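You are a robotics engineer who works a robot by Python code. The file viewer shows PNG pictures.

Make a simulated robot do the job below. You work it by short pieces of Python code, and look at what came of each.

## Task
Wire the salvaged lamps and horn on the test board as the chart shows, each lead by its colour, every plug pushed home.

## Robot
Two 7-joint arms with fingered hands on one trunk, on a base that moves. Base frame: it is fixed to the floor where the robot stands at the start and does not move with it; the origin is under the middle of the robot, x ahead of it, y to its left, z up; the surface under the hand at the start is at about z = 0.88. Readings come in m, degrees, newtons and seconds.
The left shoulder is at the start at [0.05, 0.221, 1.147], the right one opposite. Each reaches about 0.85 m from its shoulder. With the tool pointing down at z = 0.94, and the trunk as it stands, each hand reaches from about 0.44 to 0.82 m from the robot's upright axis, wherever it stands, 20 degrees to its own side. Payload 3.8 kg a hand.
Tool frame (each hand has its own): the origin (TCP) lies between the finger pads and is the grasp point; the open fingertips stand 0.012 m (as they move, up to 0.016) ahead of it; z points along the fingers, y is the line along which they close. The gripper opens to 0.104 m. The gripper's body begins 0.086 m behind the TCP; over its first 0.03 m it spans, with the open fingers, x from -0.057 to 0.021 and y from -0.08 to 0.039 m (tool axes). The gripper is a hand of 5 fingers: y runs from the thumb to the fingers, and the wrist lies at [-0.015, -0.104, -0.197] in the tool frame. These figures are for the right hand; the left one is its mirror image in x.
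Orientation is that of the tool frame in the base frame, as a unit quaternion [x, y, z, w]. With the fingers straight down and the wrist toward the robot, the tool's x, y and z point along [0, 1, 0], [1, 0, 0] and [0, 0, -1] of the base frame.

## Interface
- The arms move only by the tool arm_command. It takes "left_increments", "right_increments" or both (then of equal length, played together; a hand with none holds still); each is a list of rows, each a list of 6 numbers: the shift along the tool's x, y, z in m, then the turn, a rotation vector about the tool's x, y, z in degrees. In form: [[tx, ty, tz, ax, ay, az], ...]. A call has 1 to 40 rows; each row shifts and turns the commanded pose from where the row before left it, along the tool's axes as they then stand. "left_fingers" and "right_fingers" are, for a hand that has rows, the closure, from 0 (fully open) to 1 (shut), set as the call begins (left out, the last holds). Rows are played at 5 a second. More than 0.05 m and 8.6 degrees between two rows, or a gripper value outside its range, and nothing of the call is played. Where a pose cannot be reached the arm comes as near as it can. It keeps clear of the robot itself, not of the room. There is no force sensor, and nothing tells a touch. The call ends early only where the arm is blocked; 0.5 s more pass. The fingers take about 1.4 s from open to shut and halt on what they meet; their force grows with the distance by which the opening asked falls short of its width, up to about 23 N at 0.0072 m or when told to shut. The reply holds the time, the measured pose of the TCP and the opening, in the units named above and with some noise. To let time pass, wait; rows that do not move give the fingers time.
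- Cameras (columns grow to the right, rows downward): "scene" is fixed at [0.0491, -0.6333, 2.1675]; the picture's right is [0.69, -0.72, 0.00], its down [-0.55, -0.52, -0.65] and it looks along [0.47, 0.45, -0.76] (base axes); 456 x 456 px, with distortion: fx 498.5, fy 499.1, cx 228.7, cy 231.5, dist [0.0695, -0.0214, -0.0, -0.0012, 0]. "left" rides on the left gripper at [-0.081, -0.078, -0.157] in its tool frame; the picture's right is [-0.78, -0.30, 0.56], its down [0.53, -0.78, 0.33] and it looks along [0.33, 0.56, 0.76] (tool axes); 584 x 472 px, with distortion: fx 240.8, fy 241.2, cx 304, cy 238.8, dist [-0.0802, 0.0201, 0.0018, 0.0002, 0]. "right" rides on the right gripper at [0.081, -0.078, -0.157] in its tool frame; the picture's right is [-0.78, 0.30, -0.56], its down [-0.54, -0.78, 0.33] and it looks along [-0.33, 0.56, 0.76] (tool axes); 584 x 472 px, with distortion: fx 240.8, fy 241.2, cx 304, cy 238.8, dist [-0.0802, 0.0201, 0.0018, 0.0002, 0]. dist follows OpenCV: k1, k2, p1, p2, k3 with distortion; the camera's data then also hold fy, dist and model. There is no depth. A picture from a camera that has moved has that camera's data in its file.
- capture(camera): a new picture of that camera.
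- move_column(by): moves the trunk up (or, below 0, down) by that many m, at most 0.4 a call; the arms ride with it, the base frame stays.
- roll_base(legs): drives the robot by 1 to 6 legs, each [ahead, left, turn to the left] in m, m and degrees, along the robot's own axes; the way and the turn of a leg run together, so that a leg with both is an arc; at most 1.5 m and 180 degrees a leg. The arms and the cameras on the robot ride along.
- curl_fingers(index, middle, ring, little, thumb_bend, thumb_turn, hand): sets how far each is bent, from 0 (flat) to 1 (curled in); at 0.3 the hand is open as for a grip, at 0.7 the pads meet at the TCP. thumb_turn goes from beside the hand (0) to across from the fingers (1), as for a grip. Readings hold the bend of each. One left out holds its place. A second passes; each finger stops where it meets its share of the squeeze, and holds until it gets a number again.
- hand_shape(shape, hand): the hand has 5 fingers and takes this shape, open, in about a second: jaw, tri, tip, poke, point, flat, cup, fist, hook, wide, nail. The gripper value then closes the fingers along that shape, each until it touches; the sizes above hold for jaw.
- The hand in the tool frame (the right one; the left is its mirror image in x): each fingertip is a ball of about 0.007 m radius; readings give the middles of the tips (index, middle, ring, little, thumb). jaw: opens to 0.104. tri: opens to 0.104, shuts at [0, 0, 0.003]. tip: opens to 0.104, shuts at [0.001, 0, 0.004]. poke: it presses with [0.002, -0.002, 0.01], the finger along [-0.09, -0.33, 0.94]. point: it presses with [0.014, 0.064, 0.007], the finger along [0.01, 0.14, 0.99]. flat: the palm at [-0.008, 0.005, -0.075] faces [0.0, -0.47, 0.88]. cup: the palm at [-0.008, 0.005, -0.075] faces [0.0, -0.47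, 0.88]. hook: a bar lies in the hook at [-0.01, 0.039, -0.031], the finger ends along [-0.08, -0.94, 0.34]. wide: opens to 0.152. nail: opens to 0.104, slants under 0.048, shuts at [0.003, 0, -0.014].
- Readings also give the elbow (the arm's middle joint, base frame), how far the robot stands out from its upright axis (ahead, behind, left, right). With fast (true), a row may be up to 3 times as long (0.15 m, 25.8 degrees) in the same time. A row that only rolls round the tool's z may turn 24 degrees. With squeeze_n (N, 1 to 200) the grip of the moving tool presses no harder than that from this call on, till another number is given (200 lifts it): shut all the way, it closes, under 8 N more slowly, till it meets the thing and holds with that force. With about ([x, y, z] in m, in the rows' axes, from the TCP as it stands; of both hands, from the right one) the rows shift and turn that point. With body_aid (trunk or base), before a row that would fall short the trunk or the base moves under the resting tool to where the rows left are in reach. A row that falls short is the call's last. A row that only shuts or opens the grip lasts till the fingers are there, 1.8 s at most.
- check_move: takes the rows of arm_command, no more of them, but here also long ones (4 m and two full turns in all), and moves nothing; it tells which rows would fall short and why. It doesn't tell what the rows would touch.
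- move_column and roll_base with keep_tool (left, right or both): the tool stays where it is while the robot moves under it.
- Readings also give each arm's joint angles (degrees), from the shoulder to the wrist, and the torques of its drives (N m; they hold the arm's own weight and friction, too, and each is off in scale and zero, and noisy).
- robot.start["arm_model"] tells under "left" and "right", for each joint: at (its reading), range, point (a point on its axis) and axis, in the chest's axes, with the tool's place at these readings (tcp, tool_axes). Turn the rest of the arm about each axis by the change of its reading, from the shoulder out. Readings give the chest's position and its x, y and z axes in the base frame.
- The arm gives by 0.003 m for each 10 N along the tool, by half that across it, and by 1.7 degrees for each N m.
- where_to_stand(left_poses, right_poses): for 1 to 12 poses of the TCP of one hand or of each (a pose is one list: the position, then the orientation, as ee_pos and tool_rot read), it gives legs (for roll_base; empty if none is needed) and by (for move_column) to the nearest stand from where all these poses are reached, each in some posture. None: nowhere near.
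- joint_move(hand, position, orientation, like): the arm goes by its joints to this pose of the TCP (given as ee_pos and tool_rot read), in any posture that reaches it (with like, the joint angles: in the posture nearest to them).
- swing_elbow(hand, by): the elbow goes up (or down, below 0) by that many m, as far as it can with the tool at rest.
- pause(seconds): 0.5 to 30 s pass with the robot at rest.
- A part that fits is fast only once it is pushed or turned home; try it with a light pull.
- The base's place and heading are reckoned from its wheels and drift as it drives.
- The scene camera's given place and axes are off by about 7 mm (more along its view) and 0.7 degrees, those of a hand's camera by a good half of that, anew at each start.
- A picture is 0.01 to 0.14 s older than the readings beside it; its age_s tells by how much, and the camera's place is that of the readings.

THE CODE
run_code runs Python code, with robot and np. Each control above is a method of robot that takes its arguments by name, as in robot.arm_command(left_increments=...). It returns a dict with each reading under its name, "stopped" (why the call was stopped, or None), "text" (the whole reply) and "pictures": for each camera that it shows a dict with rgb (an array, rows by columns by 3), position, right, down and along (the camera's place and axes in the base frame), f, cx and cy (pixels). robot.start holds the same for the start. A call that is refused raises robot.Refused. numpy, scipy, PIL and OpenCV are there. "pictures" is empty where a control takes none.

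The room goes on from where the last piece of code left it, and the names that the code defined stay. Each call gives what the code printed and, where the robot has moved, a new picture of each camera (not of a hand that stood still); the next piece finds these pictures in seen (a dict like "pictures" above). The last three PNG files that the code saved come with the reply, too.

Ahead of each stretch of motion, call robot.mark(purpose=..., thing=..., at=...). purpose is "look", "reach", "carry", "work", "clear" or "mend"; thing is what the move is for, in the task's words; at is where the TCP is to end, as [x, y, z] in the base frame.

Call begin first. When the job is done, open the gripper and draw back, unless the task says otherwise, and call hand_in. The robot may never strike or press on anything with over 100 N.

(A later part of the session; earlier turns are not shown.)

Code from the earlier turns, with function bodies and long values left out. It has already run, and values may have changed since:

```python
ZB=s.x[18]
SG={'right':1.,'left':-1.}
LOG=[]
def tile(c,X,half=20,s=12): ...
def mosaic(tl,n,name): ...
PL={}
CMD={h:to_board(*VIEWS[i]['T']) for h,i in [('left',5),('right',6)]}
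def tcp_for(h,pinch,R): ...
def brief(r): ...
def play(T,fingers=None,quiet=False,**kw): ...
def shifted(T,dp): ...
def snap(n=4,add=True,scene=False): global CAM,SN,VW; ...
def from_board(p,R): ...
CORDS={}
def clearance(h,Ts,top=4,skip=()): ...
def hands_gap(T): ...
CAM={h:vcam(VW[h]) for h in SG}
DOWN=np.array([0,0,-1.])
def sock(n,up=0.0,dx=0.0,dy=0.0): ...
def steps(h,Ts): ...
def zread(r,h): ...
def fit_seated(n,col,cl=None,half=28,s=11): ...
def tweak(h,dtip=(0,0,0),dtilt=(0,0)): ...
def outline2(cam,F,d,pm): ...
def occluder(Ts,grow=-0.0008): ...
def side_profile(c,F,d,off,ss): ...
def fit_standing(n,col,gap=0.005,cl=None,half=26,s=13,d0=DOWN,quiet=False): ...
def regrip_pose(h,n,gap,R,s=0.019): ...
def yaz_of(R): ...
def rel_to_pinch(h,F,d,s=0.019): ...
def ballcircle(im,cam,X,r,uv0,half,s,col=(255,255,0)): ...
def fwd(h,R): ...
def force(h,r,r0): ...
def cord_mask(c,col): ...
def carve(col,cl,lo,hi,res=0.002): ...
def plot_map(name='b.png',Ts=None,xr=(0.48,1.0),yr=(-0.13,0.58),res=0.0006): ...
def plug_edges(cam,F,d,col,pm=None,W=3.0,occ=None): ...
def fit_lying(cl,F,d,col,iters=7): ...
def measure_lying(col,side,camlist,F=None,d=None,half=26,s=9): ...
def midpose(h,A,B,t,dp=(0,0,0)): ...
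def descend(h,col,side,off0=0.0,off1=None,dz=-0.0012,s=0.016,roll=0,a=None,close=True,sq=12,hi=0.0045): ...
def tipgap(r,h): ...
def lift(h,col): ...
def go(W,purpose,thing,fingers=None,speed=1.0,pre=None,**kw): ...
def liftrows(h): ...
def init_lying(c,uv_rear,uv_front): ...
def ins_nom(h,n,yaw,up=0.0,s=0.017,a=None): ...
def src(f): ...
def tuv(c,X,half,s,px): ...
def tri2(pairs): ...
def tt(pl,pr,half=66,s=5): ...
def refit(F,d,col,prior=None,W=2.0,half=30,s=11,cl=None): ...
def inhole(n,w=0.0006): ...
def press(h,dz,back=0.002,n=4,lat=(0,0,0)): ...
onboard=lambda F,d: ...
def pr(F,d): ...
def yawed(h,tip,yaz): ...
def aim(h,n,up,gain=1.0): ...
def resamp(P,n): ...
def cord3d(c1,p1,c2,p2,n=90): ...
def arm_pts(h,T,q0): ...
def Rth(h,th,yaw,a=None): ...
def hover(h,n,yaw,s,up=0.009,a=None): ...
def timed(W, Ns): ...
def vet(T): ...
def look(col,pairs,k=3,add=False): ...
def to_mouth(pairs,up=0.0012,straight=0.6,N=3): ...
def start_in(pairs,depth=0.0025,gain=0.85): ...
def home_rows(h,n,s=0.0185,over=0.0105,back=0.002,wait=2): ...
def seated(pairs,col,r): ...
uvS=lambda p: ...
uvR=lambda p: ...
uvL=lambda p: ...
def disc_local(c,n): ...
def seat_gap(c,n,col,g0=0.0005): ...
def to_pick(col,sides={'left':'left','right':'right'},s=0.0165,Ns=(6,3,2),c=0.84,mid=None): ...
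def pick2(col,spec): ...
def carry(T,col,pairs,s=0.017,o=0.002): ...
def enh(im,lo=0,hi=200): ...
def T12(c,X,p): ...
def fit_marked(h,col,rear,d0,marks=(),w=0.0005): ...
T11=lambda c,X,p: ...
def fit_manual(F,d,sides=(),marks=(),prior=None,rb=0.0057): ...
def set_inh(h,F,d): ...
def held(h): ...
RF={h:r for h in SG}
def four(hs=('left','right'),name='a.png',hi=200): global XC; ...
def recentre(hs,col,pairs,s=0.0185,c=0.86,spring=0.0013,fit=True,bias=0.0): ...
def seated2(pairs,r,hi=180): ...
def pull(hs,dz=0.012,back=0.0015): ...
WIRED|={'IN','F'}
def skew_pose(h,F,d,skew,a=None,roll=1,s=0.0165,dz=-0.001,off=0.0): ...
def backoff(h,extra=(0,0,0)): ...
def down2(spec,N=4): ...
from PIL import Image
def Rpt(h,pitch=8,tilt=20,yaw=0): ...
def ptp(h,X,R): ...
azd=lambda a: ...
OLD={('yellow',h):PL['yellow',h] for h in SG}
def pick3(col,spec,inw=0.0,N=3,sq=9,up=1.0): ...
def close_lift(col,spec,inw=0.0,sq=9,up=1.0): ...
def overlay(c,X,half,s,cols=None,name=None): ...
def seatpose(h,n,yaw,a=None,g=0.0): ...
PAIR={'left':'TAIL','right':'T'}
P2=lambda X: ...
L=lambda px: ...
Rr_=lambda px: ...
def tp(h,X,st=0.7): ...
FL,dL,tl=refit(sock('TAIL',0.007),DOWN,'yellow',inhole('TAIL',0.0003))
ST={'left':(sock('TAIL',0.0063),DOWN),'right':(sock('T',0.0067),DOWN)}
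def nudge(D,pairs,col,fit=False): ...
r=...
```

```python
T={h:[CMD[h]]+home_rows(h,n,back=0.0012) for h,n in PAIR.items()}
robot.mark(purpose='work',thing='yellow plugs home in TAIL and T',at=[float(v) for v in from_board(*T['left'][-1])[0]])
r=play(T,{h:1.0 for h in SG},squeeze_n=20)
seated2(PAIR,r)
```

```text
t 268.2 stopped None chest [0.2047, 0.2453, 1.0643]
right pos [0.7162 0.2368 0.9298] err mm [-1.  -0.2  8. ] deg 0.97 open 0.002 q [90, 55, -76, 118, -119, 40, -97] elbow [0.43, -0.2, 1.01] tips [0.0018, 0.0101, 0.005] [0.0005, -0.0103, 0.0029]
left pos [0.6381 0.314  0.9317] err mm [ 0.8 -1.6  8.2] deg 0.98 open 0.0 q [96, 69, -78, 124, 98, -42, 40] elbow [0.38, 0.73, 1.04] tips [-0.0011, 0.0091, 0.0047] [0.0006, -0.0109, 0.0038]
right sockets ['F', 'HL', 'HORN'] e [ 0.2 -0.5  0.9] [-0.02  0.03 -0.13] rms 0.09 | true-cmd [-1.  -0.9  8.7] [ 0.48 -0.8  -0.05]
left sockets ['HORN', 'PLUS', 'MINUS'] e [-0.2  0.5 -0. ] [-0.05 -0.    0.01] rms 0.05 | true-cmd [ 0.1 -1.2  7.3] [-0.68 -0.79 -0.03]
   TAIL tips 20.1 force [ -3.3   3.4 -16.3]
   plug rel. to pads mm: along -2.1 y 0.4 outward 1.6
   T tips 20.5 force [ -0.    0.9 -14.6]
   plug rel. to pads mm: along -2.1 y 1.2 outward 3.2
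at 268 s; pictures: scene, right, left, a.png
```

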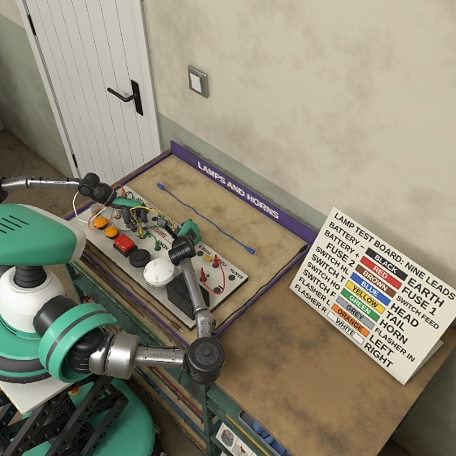

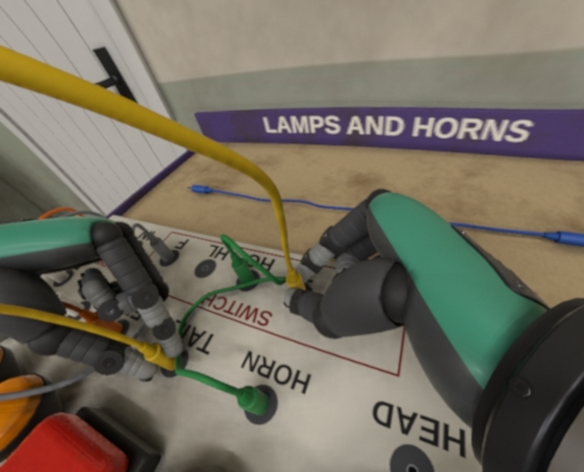

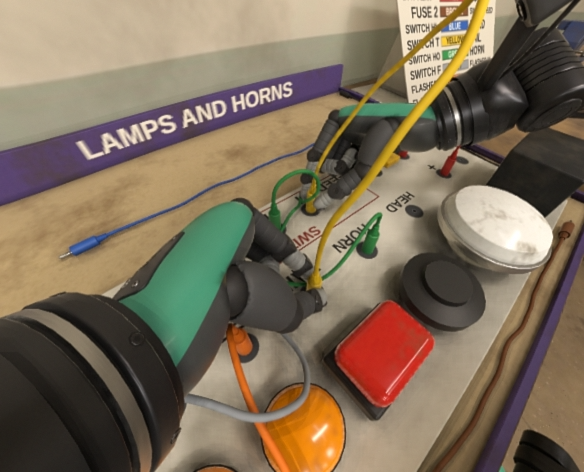

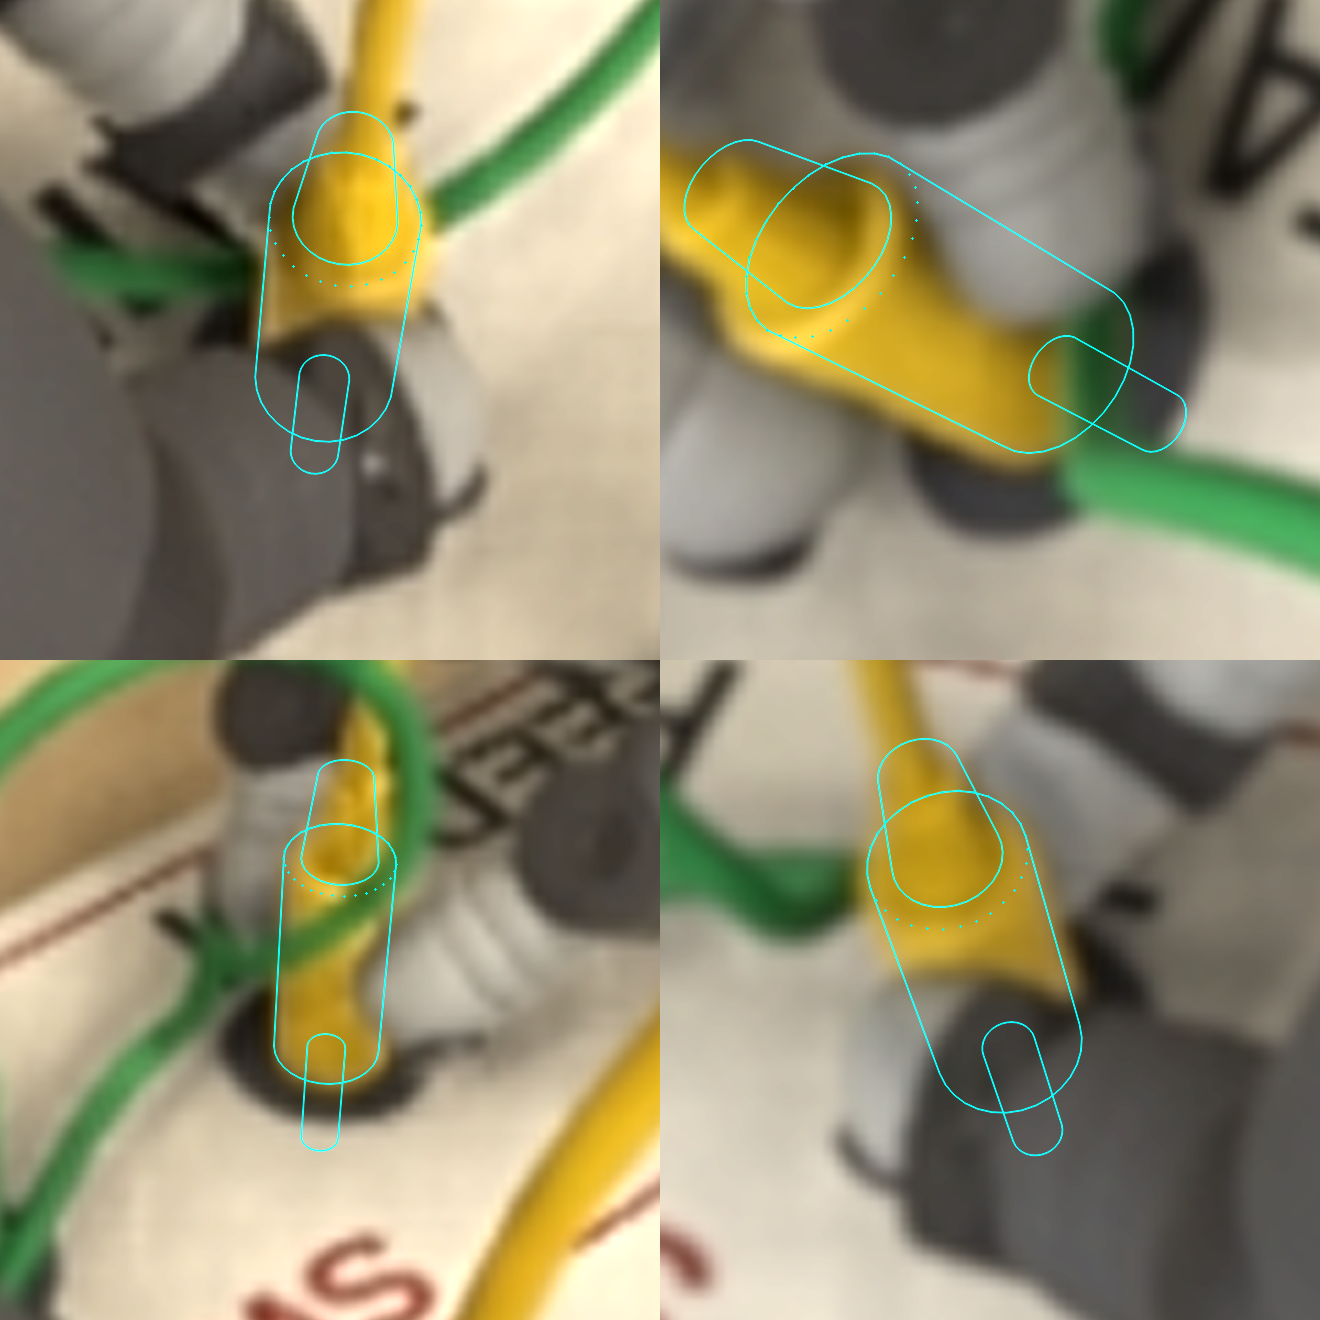

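```python
robot.mark(purpose='work',thing='light pull on the yellow plugs',at=[float(v) for v in from_board(*shifted(CMD['left'],[0,0,0.014]))[0]])
r=pull(['left','right'],0.0135,0.0015)
seated2(PAIR,r); brief(r)
```

```text
right sockets ['F', 'HL', 'HORN'] e [-0.3  0.4  0.8] [-0.04  0.03 -0.03] rms 0.08 | true-cmd [ 0.4 -0.1 -1.1] [-0.26  0.17 -0.  ]
left sockets ['HEAD', 'PLUS', 'MINUS'] e [-0.8 -0.4 -0.1] [0.01 0.01 0.01] rms 0.07 | true-cmd [-0.4 -0.7 -2.4] [-0.01 -0.07 -0.15]
   TAIL tips 20.4 force [-0.9 -0.4  6.8]
   plug rel. to pads mm: along 1.7 y 0.9 outward 0.3
   T tips 20.0 force [0.6 1.2 5.6]
   plug rel. to pads mm: along 1.5 y -0.3 outward 1.0
t 269.7 stopped None chest [0.2089, 0.2468, 1.0637]
right pos [0.7181 0.2385 0.9332] err mm [ 1.  -0.  -2.1] deg 0.37 open 0.0011 q [93, 55, -76, 118, -117, 42, -96] elbow [0.44, -0.2, 1.02] tips [0.0022, 0.0088, 0.0049] [-0.0003, -0.011, 0.003]
left pos [0.6382 0.3136 0.9344] err mm [ 1.5 -0.6 -2.6] deg 0.22 open 0.0 q [100, 69, -81, 124, 99, -42, 42] elbow [0.38, 0.73, 1.05] tips [-0.0011, 0.0091, 0.0047] [0.0027, -0.0109, 0.0028]
at 270 s; pictures: scene, right, left, a.png
```

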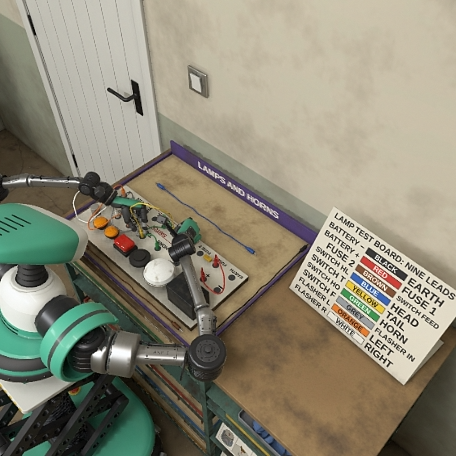

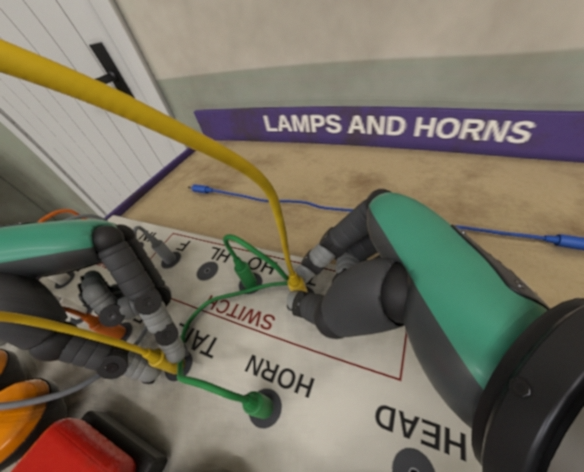

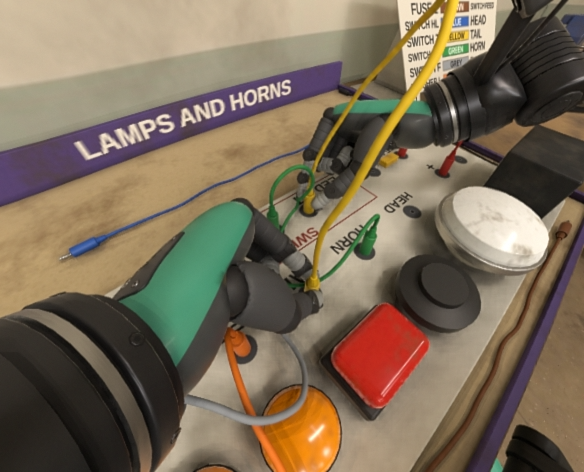

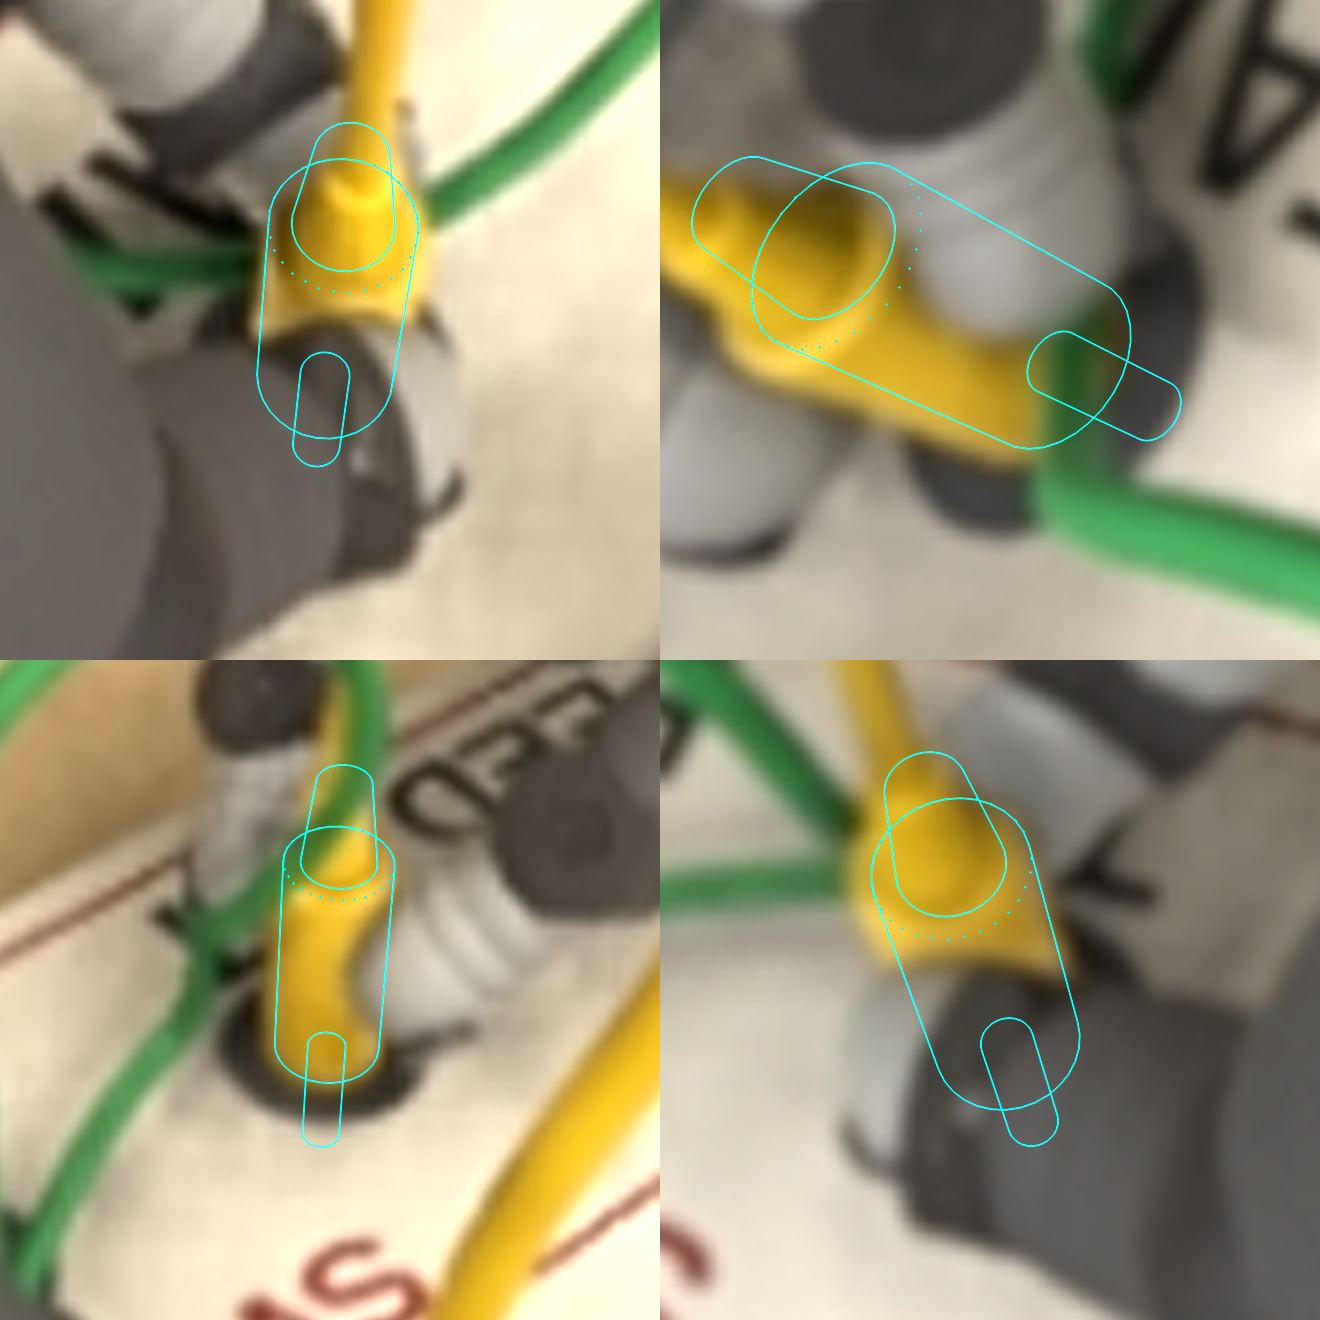

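```python
WIRED|={'TAIL','T'}
snap(add=False,scene=True)
sk=tuple('cord '+c for c in list(CORDS)+['yellow'])+('board','tray')
for h,n in (('left','HL'),('right','HEAD')):
    for a in (40,43):
      for yaw in (-20,-10,0,10,20,30,40):
        Ts=seatpose(h,n,yaw,a); print(h,n,a,yaw,clearance(h,Ts,3,skip=sk))
g=carve('yellow',[CAM['left'],CAM['right']],[0.50,0.12,0.95],[0.76,0.36,1.14],res=0.003); print(len(g))
Image.fromarray(tile(CAM['scene'],np.array([0.66,0.26,0.98]),55,10)).save('a.png')
for z0 in np.arange(0.95,1.14,0.015):
    b=g[(g[:,2]>=z0)&(g[:,2]<z0+0.015)]
    if len(b): b=b[np.argsort(b[:,0])]; cuts=np.where(np.diff(b[:,0])>0.007)[0]; print(round(z0,3),[x.mean(0).round(3).tolist() for x in np.split(b,cuts+1)])
```

```text
right sockets ['F', 'HL', 'HORN'] e [-0.3  0.4  0.8] [-0.04  0.03 -0.03] rms 0.08 | true-cmd [ 0.4 -0.1 -1.1] [-0.26  0.17  0.  ]
left sockets ['HEAD', 'PLUS', 'MINUS'] e [-0.8 -0.4 -0.1] [0.01 0.01 0.01] rms 0.07 | true-cmd [-0.5 -0.7 -2.3] [-0.02 -0.08 -0.15]
left HL 40 -20 [(-9, 'plug F', 'ring'), (10, 'plug IN', 'palm'), (30, 'plug RIGHT', 'palm')]
left HL 40 -10 [(-7, 'plug F', 'ring'), (10, 'plug IN', 'palm'), (35, 'plug LEFT', 'thumb')]
left HL 40 0 [(-9, 'plug F', 'ring'), (15, 'plug IN', 'palm'), (39, 'plug HO', 'thumb')]
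left HL 40 10 [(-2, 'plug F', 'ring'), (20, 'plug IN', 'palm'), (37, 'plug HO', 'index')]
left HL 40 20 [(6, 'plug F', 'ring'), (27, 'plug IN', 'palm'), (35, 'plug HO', 'index')]
left HL 40 30 [(7, 'plug F', 'thumb'), (33, 'plug HO', 'index'), (36, 'plug IN', 'palm')]
left HL 40 40 [(5, 'plug F', 'thumb'), (30, 'plug HO', 'index'), (44, 'plug IN', 'wrist')]
left HL 43 -20 [(-10, 'plug F', 'ring'), (6, 'plug IN', 'palm'), (24, 'plug RIGHT', 'palm')]
left HL 43 -10 [(-8, 'plug F', 'ring'), (6, 'plug IN', 'palm'), (31, 'plug RIGHT', 'palm')]
left HL 43 0 [(-10, 'plug F', 'ring'), (10, 'plug IN', 'palm'), (39, 'plug HO', 'thumb')]
left HL 43 10 [(-2, 'plug F', 'ring'), (15, 'plug IN', 'palm'), (37, 'plug HO', 'index')]
left HL 43 20 [(6, 'plug F', 'ring'), (23, 'plug IN', 'palm'), (35, 'plug HO', 'index')]
left HL 43 30 [(5, 'plug F', 'thumb'), (33, 'plug HO', 'index'), (33, 'plug IN', 'palm')]
left HL 43 40 [(3, 'plug F', 'thumb'), (31, 'plug HO', 'index'), (40, 'plug IN', 'wrist')]
right HEAD 40 -20 [(-13, 'headlamp', 'thumb'), (-12, 'battery', 'palm'), (15, 'plug PLUS', 'palm')]
right HEAD 40 -10 [(-10, 'headlamp', 'thumb'), (-6, 'battery', 'palm'), (7, 'plug PLUS', 'palm')]
right HEAD 40 0 [(-6, 'headlamp', 'thumb'), (0, 'battery', 'palm'), (9, 'plug PLUS', 'palm')]
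right HEAD 40 10 [(0, 'headlamp', 'thumb'), (8, 'battery', 'wrist'), (14, 'plug PLUS', 'palm')]
right HEAD 40 20 [(4, 'headlamp', 'thumb'), (15, 'battery', 'wrist'), (20, 'plug PLUS', 'palm')]
right HEAD 40 30 [(8, 'headlamp', 'thumb'), (18, 'fuse', 'little'), (21, 'plug FUSE1', 'palm')]
right HEAD 40 40 [(12, 'headlamp', 'thumb'), (14, 'fuse', 'little'), (22, 'plug FUSE1', 'palm')]
right HEAD 43 -20 [(-18, 'battery', 'palm'), (-14, 'headlamp', 'thumb'), (13, 'plug PLUS', 'palm')]
right HEAD 43 -10 [(-12, 'battery', 'palm'), (-10, 'headlamp', 'thumb'), (2, 'plug PLUS', 'palm')]
right HEAD 43 0 [(-7, 'battery', 'palm'), (-5, 'headlamp', 'thumb'), (5, 'plug PLUS', 'palm')]
right HEAD 43 10 [(0, 'headlamp', 'thumb'), (3, 'battery', 'wrist'), (9, 'plug PLUS', 'palm')]
right HEAD 43 20 [(4, 'headlamp', 'thumb'), (11, 'battery', 'wrist'), (16, 'plug PLUS', 'palm')]
right HEAD 43 30 [(9, 'headlamp', 'thumb'), (16, 'plug FUSE1', 'palm'), (17, 'fuse', 'little')]
right HEAD 43 40 [(12, 'fuse', 'little'), (12, 'headlamp', 'thumb'), (16, 'plug FUSE1', 'palm')]
364
0.95 [[0.633, 0.317, 0.955], [0.717, 0.243, 0.954]]
0.965 [[0.631, 0.317, 0.97], [0.713, 0.24, 0.973]]
0.98 [[0.63, 0.317, 0.986], [0.711, 0.238, 0.986]]
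0.995 [[0.627, 0.319, 1.002], [0.706, 0.233, 1.001]]
1.01 [[0.628, 0.302, 1.017], [0.672, 0.207, 1.02], [0.701, 0.229, 1.017]]
1.025 [[0.63, 0.28, 1.029], [0.667, 0.205, 1.032], [0.697, 0.225, 1.031]]
1.04 [[0.629, 0.282, 1.04], [0.662, 0.2, 1.046], [0.69, 0.221, 1.047]]
1.055 [[0.658, 0.197, 1.06], [0.68, 0.22, 1.061]]
1.07 [[0.663, 0.212, 1.077]]
1.085 [[0.655, 0.213, 1.087]]
at 270 s; pictures: a.png
```

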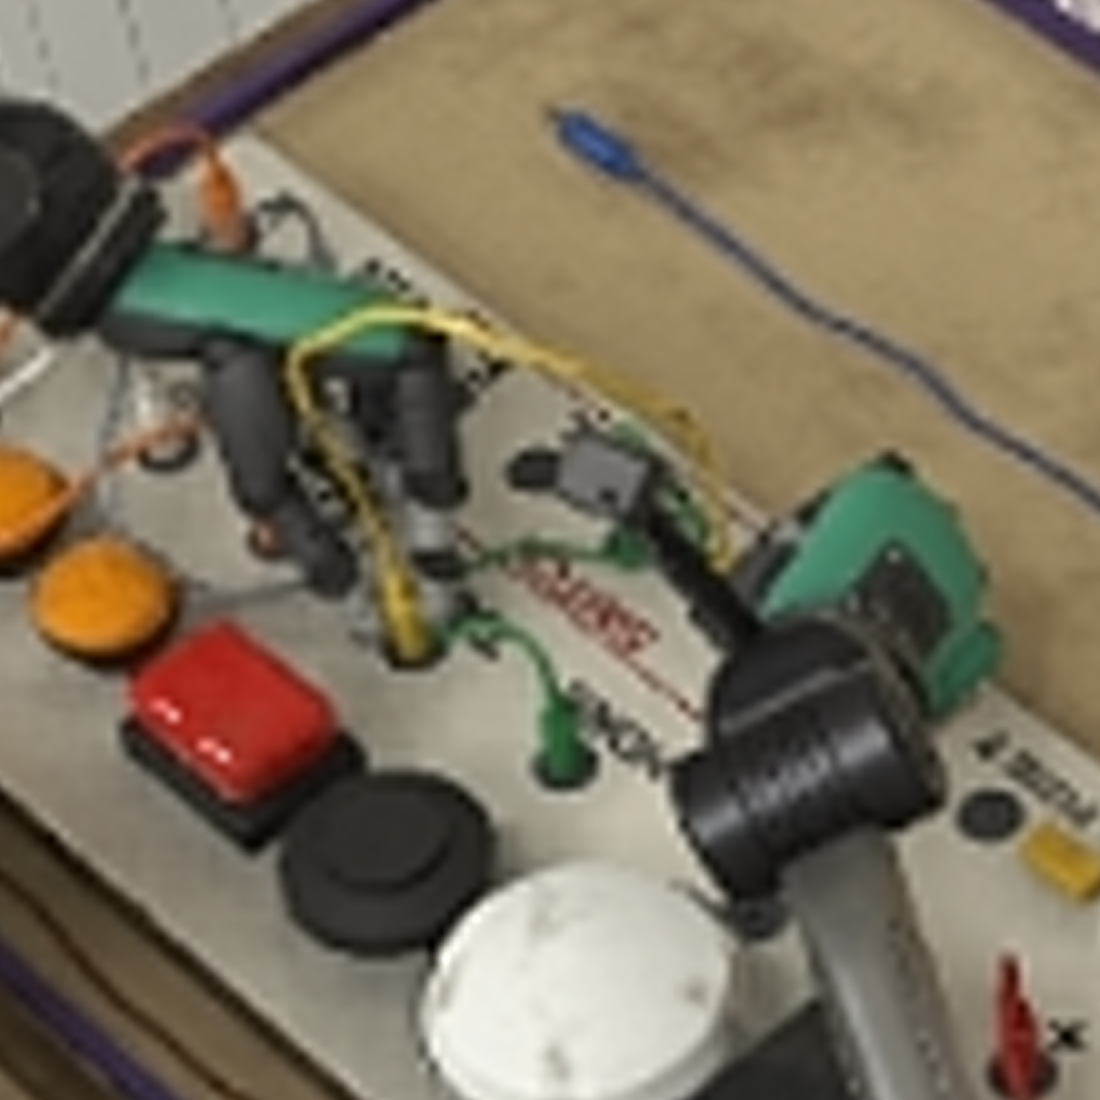

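```python
CORDS['yellow']=resamp(np.array([[.636,.311,.95],[.631,.317,.985],[.622,.318,1.02],[.603,.305,1.06],[.595,.27,1.09],[.62,.23,1.098],[.655,.213,1.085],[.683,.22,1.058],[.701,.229,1.017],[.713,.24,.973],[.716,.2415,.95]]),70)
AH={'left':41,'right':41}; SK={'left':0,'right':0}
G={h:skew_pose(h,*PL['blue',h],0,dz=-0.001) for h in SG}
print({h:clearance(h,G[h],3) for h in SG},hands_gap({h:[G[h]] for h in SG}))
W={}
for h in SG:
    P=CMD[h]; b=-fwd(h,P[1]); H1=shifted(G[h],[-0.008,0,0.10])
    mid=(np.array([0.755,0.10,1.03]) if h=='right' else np.array([0.72,0.40,1.04]),midpose(h,P,H1,0.3)[1])
    W[h]=[shifted(P,[0,0,-0.001]),shifted(P,b*0.012+[0,0,0.010]),shifted(P,b*(0.035 if h=='right' else 0.02)+[0,0,0.048]),mid,H1,shifted(G[h],[0,0,0.05]),shifted(G[h],[0,0,0.022])]
T=timed(W,[1,1,2,4,8,2,2])
ok=vet(T)
for h in SG: print(h,[clearance(h,t,1)[0] for t in T[h][3::2]])
overlay(CAM['scene'],np.array([0.66,0.26,0.98]),55,10,cols=['yellow'],name='a.png')
```

```text
{'right': [(-2, 'tray', 'thumb'), (14, 'board', 'camera'), (25, 'cord yellow', 'wrist')], 'left': [(-2, 'tray', 'thumb'), (14, 'board', 'camera'), (18, 'cord green', 'wrist')]} (0.028, 0, 'camera', 'camera')
right max step 0.035 8.3 [(5, 'plug T', 'thumb', 0), (9, 'cord yellow', 'thumb', 0), (20, 'tray', 'thumb', 18), (23, 'board', 'thumb', 0)]
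left max step 0.035 7.9 [(-6, 'cord grey', 'palm', 0), (2, 'cord green', 'index', 0), (5, 'plug TAIL', 'index', 0), (9, 'cord yellow', 'index', 0)]
hands (0.028, 16, 'camera', 'camera')
in reach
right [(15, 'cord yellow', 'thumb'), (41, 'cord yellow', 'thumb'), (75, 'cord red', 'little'), (69, 'cord red', 'thumb'), (74, 'cord red', 'thumb'), (69, 'cord yellow', 'camera'), (50, 'cord yellow', 'camera'), (44, 'cord yellow', 'camera'), (29, 'cord yellow', 'wrist')]
left [(6, 'cord grey', 'little'), (24, 'cord yellow', 'thumb'), (44, 'cord grey', 'thumb'), (61, 'cord grey', 'thumb'), (75, 'cord grey', 'thumb'), (90, 'cord grey', 'thumb'), (68, 'cord yellow', 'camera'), (38, 'cord green', 'camera'), (29, 'cord green', 'camera')]
at 270 s; pictures: scene, a.png
```

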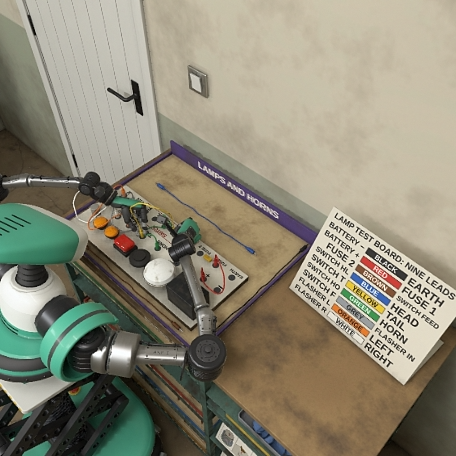

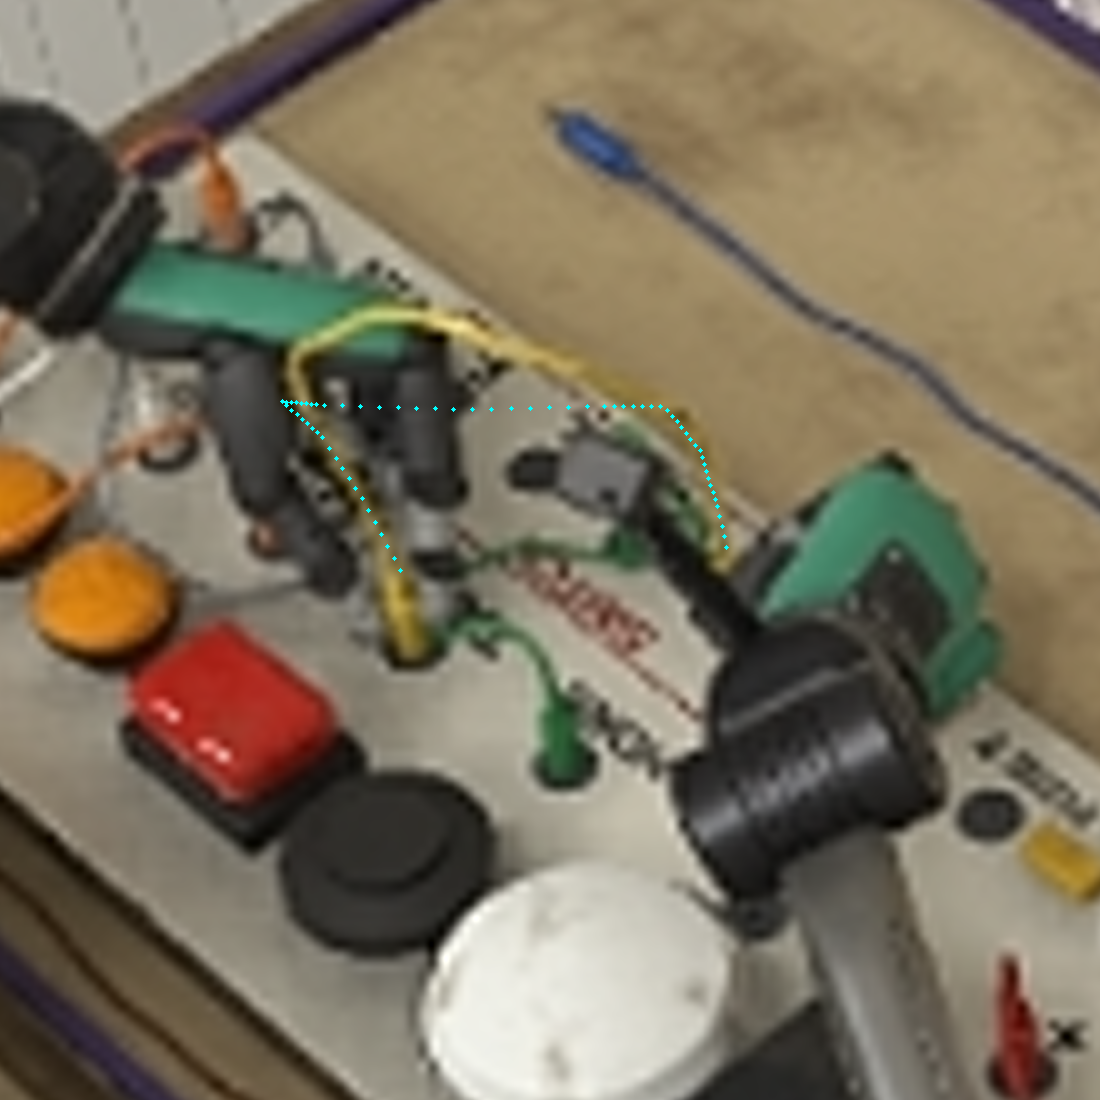

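```python
robot.mark(purpose='reach',thing='blue lead plugs',at=[float(v) for v in from_board(*G['right'])[0]])
r=play(T,{h:0.85 for h in SG}); snap(scene=True); tl=[]
for h in SG:
    OLD['blue',h]=PL['blue',h]; tl+=measure_lying('blue',h,[CAM[h]],half=40,s=8)
mosaic(tl,2,'a.png')
Image.fromarray(tile(CAM['scene'],np.array([0.66,0.22,0.96]),70,8)).save('b.png')
```

```text
t 274.3 stopped None chest [0.2065, 0.2469, 1.0637]
right pos [0.8489 0.0284 0.9194] err mm [ 0.2  1.1 -2.2] deg 0.19 open 0.0168 q [115, 26, -104, 79, -137, 92, -141] elbow [0.52, -0.08, 1.09] tips [-0.0005, 0.0155, 0.0037] [0.0002, -0.0158, 0.0026]
left pos [0.8487 0.4533 0.9215] err mm [ 0.9 -1.5 -0.1] deg 0.17 open 0.0173 q [118, 22, -108, 77, 47, -91, 41] elbow [0.52, 0.55, 1.11] tips [-0.0008, 0.015, 0.0039] [0.0005, -0.017, 0.0032]
right sockets [] e [0. 0. 0.] [0. 0. 0.] rms None | true-cmd [ 0.5  0.3 -1.9] [ 0.08  0.04 -0.12]
left sockets [] e [0. 0. 0.] [0. 0. 0.] rms None | true-cmd [ 1.  -1.1  0.2] [ 0.12 -0.09 -0.09]
blue right [0.8477 0.008  0.8971] az -89.0 moved [ 1.2  1.  -0. ] [40] [0.22 0.61 0.15 0.58 0.24] 0.25
blue left [0.8445 0.4702 0.8971] az 89.8 moved [-1.  -4.8 -0. ] [40] [0.21 0.6  0.15 0.63 0.26] 0.22
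at 274 s; pictures: scene, right, left, a.png, b.png
```

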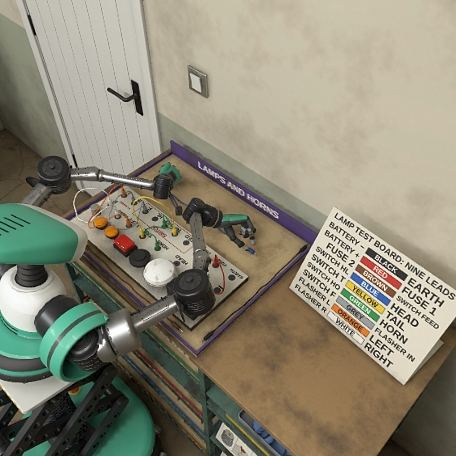

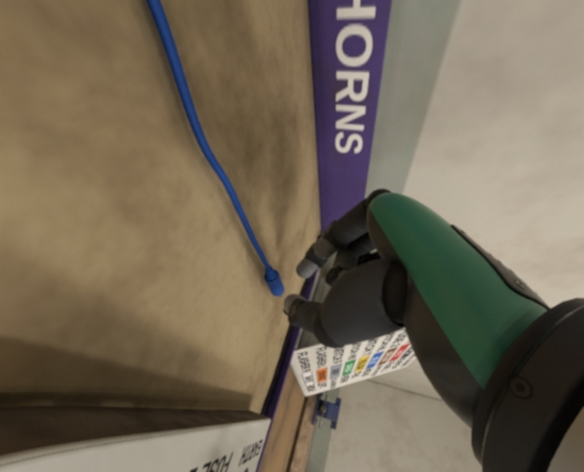

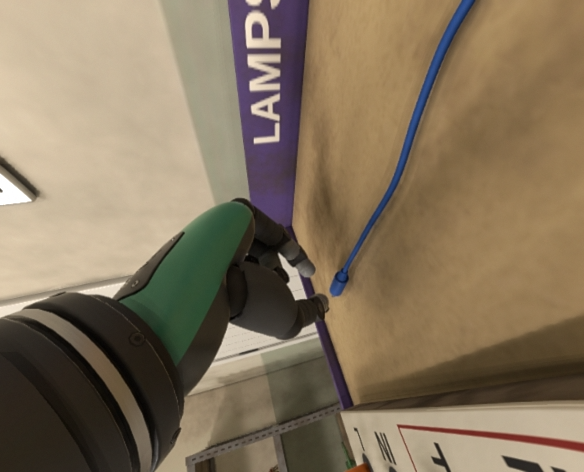

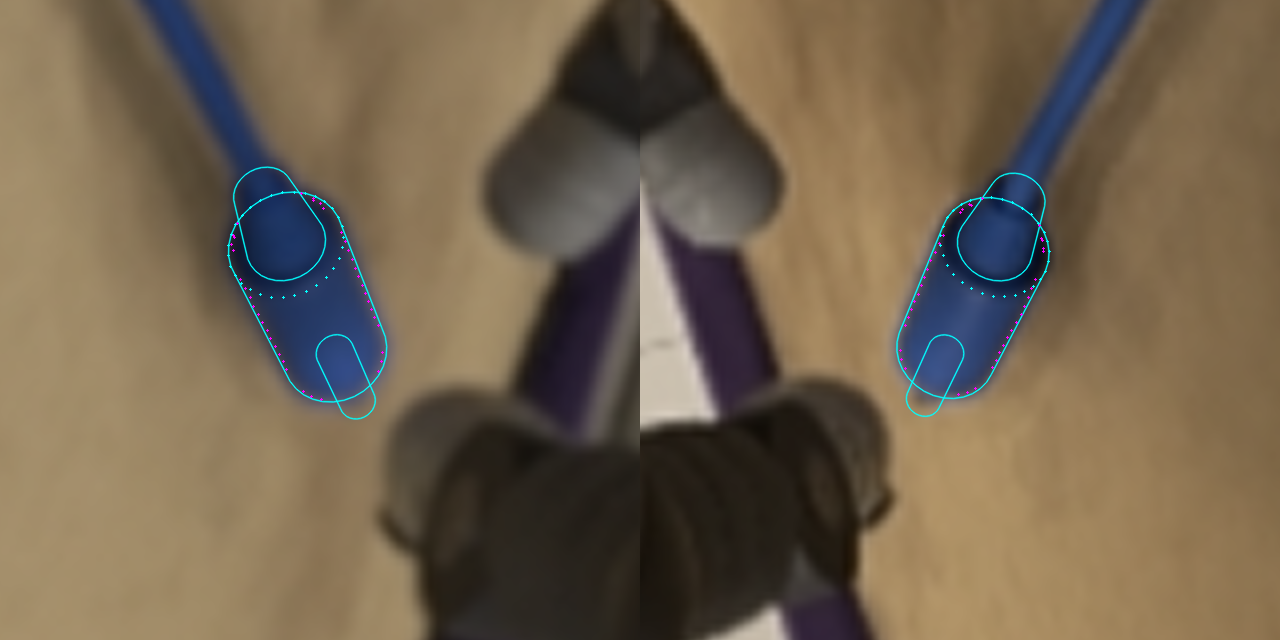

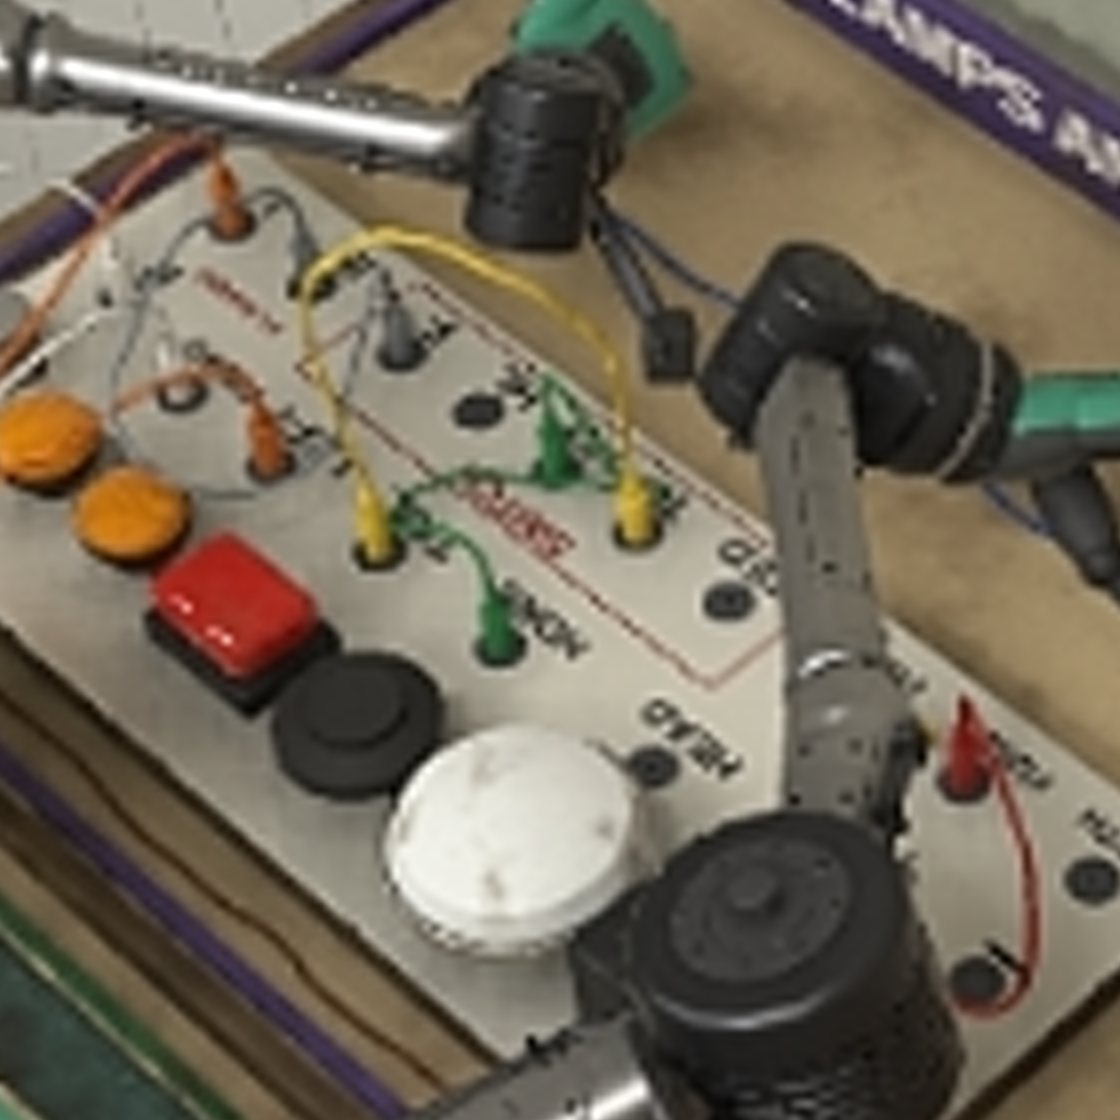

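```python
PL['blue','left']=(np.array([0.8459,0.4742,ZB-0.015]),azd(90.2)); PL['blue','right']=(np.array([0.8475,0.0072,ZB-0.015]),azd(-89.8))
r=pick3('blue',{'left':('blue','left',0.0165,-0.0040,0.0005),'right':('blue','right',0.0165,-0.0030,0.0005)},inw=0.8,N=4)
```

```text
left down: err [0.2 0.5 3.1] tips [0.0003, 0.0139, 0.0041] [0.002, -0.016, 0.003] force [ 0.  -0.7 -5.5] elbow [0.524 0.55  1.098]
right down: err [-1.1  0.7  2.5] tips [-0.0005, 0.0155, 0.0037] [-0.0017, -0.0146, 0.0033] force [-1.1 -0.1 -1.7] elbow [ 0.519 -0.074  1.092]
closed {'left': 21.5, 'right': 22.1}
lifted {'left': 22.7, 'right': 21.3}
right sockets [] e [0. 0. 0.] [0. 0. 0.] rms None | true-cmd [-1.8 -0.   1.3] [ 0.11  0.14 -0.13]
left sockets [] e [0. 0. 0.] [0. 0. 0.] rms None | true-cmd [ 0.7  1.3 -0.4] [-0.11 -0.08 -0.08]
at 279 s; pictures: scene, right, left, a.png
```

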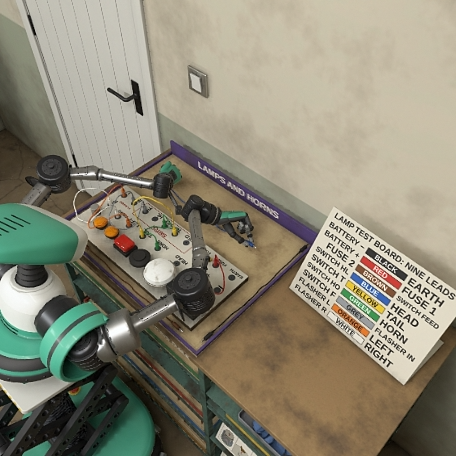

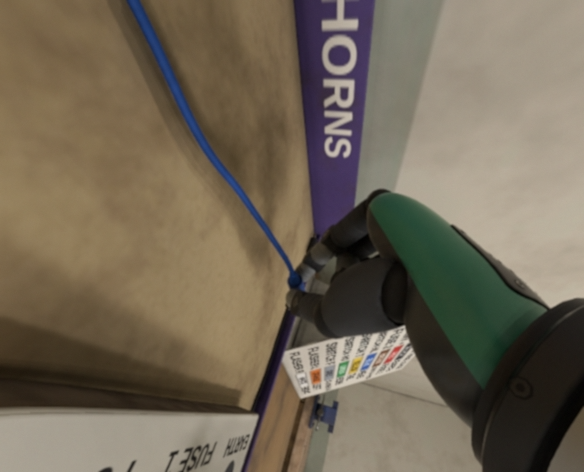

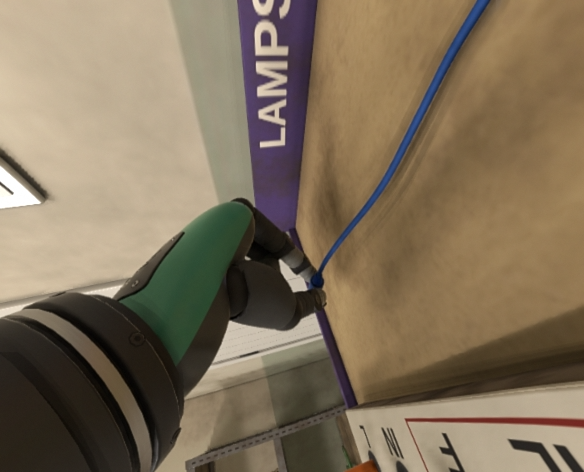

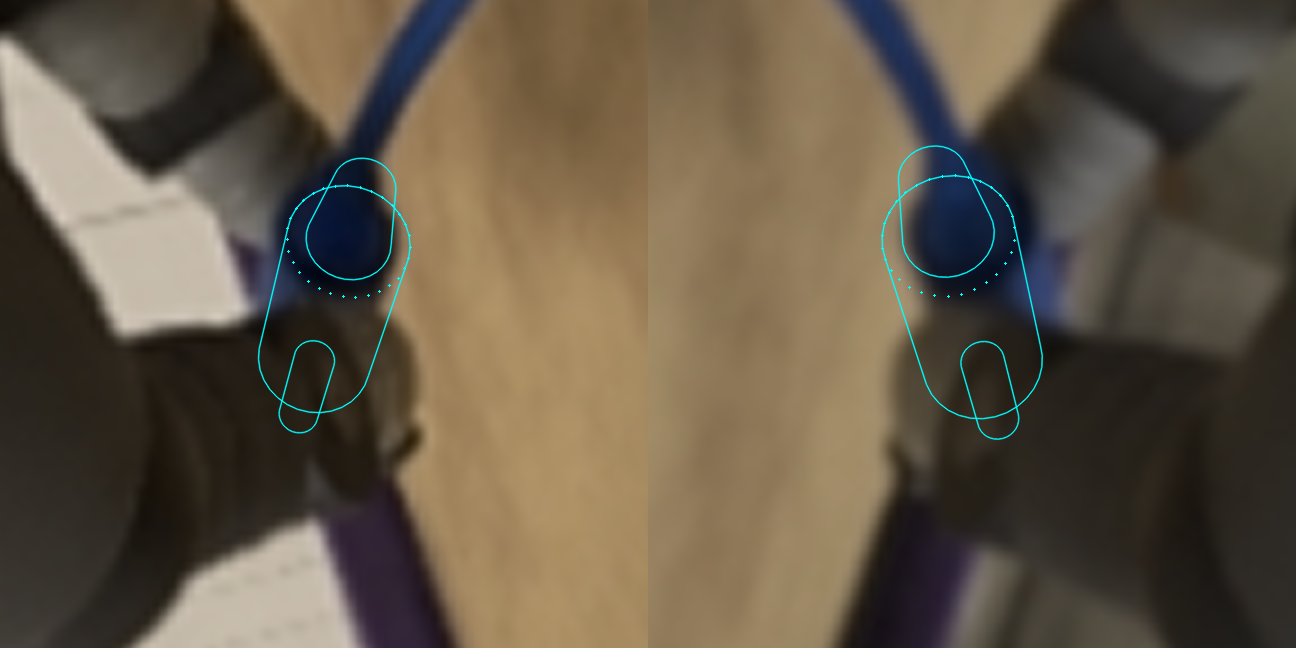

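```python
PAIR={'left':'HL','right':'HEAD'}; YAW={'left':24,'right':30}
CORDS['grey']=resamp(np.array([[.716,.4516,.95],[.70,.47,.97],[.65,.48,.96],[.59,.44,.95],[.58,.39,.95],[.62,.35,.95],[.68,.37,.965],[.708,.388,.968],[.716,.3916,.95]]),70)
W={'left':[tcp_for('left',[0.838,0.425,0.975],Rth('left',33,4)),tcp_for('left',[0.795,0.375,1.02],Rth('left',66,14)),tcp_for('left',[0.728,0.349,1.02],Rth('left',88,23)),hover('left','HL',24,0.018,up=0.012)],
   'right':[tcp_for('right',[0.83,0.06,0.975],Rth('right',33,4)),tcp_for('right',[0.765,0.115,1.03],Rth('right',66,16)),tcp_for('right',[0.655,0.141,1.03],Rth('right',88,28)),hover('right','HEAD',30,0.018,up=0.012)]}
T=timed(W,[5,5,6,5])
for h in SG:
    q0=np.radians(LOG[-1][h+'_joint angles'])
    for t in T[h][::3]: Pq,q0=arm_pts(h,t,q0)
    print(h,'elbow',Pq[3].round(2),np.degrees(q0).round(),clearance(h,T[h][3:],3,skip=sk))
r=carry(T,'blue',PAIR)
```

```text
right elbow [ 0.37 -0.24  1.03] [  90.   70.  -66.  115.  -65.   54. -157.] [(12, 'headlamp', 'thumb', 18), (36, 'fuse', 'little', 18), (36, 'plug FUSE1', 'palm', 18)]
left elbow [0.42 0.7  1.03] [ 95.  58. -71. 100. 111. -54.  25.] [(19, 'plug F', 'ring', 18), (40, 'plug HO', 'index', 18), (47, 'plug IN', 'little', 18)]
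left max step 0.019 6.9 [(5, 'cord grey', 'thumb', 19), (19, 'plug F', 'ring', 19), (32, 'cord orange', 'wrist', 19), (37, 'board', 'index', 19)]
right max step 0.023 7.0 [(12, 'headlamp', 'thumb', 19), (17, 'cord red', 'palm', 19), (36, 'fuse', 'little', 19), (36, 'plug FUSE1', 'palm', 19)]
hands (0.02, 0, 'camera', 'camera')
in reach
t 283.2 stopped None chest [0.2073, 0.2464, 1.0646]
right pos [0.6417 0.1417 0.9611] err mm [ 0.4 -0.1  1.7] deg 0.35 open 0.0046 q [88, 70, -63, 115, -65, 56, -157] elbow [0.37, -0.24, 1.03] tips [0.0016, 0.0105, 0.0048] [0.0004, -0.0106, 0.0021]
left pos [0.7208 0.3473 0.9585] err mm [ 0.4  0.9 -0.9] deg 0.39 open 0.0005 q [94, 58, -70, 101, 111, -54, 25] elbow [0.42, 0.7, 1.03] tips [-0.0011, 0.0106, 0.0052] [0.0017, -0.0109, 0.0035]
{'left': 21.7, 'right': 21.3}
right sockets ['HL', 'HORN', 'PLUS'] e [-0.2  0.8 -0.4] [ 0.1  -0.04 -0.17] rms 0.02 | true-cmd [0.3 0.3 1.5] [0.04 0.03 0.12]
left sockets ['HO', 'FEED', 'FUSE2', 'FUSE1', 'LEFT', 'HORN'] e [-0.2 -0.5 -0.7] [-0.03  0.13  0.02] rms 0.06 | true-cmd [-0.2  0.3 -1.1] [ 0.05 -0.1  -0.23]
left blue tip [0.7183 0.3422 0.922 ] tilt xy deg [1.9 2.4] | in hand: s 19.0 y 1.7 n -3.1 piv 2.9 yaw 0.7 | n [27, 50] sd [0.2 0.4 0.2 0.9 0.7] rms 0.34
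    left HL tip - hole mm [2.4 0.8 9.9] tilt [1.9 2.4]
right blue tip [0.6387 0.1455 0.9268] tilt xy deg [ 0.9 -1.9] | in hand: s 16.8 y 1.2 n 2.3 piv -2.1 yaw -0.1 | n [31, 50] sd [0.1 0.3 0.1 0.7 0.4] rms 0.41
    right HEAD tip - hole mm [ 2.2 -0.7 14.7] tilt [ 0.9 -1.9]
at 283 s; pictures: scene, right, left, a.png
```

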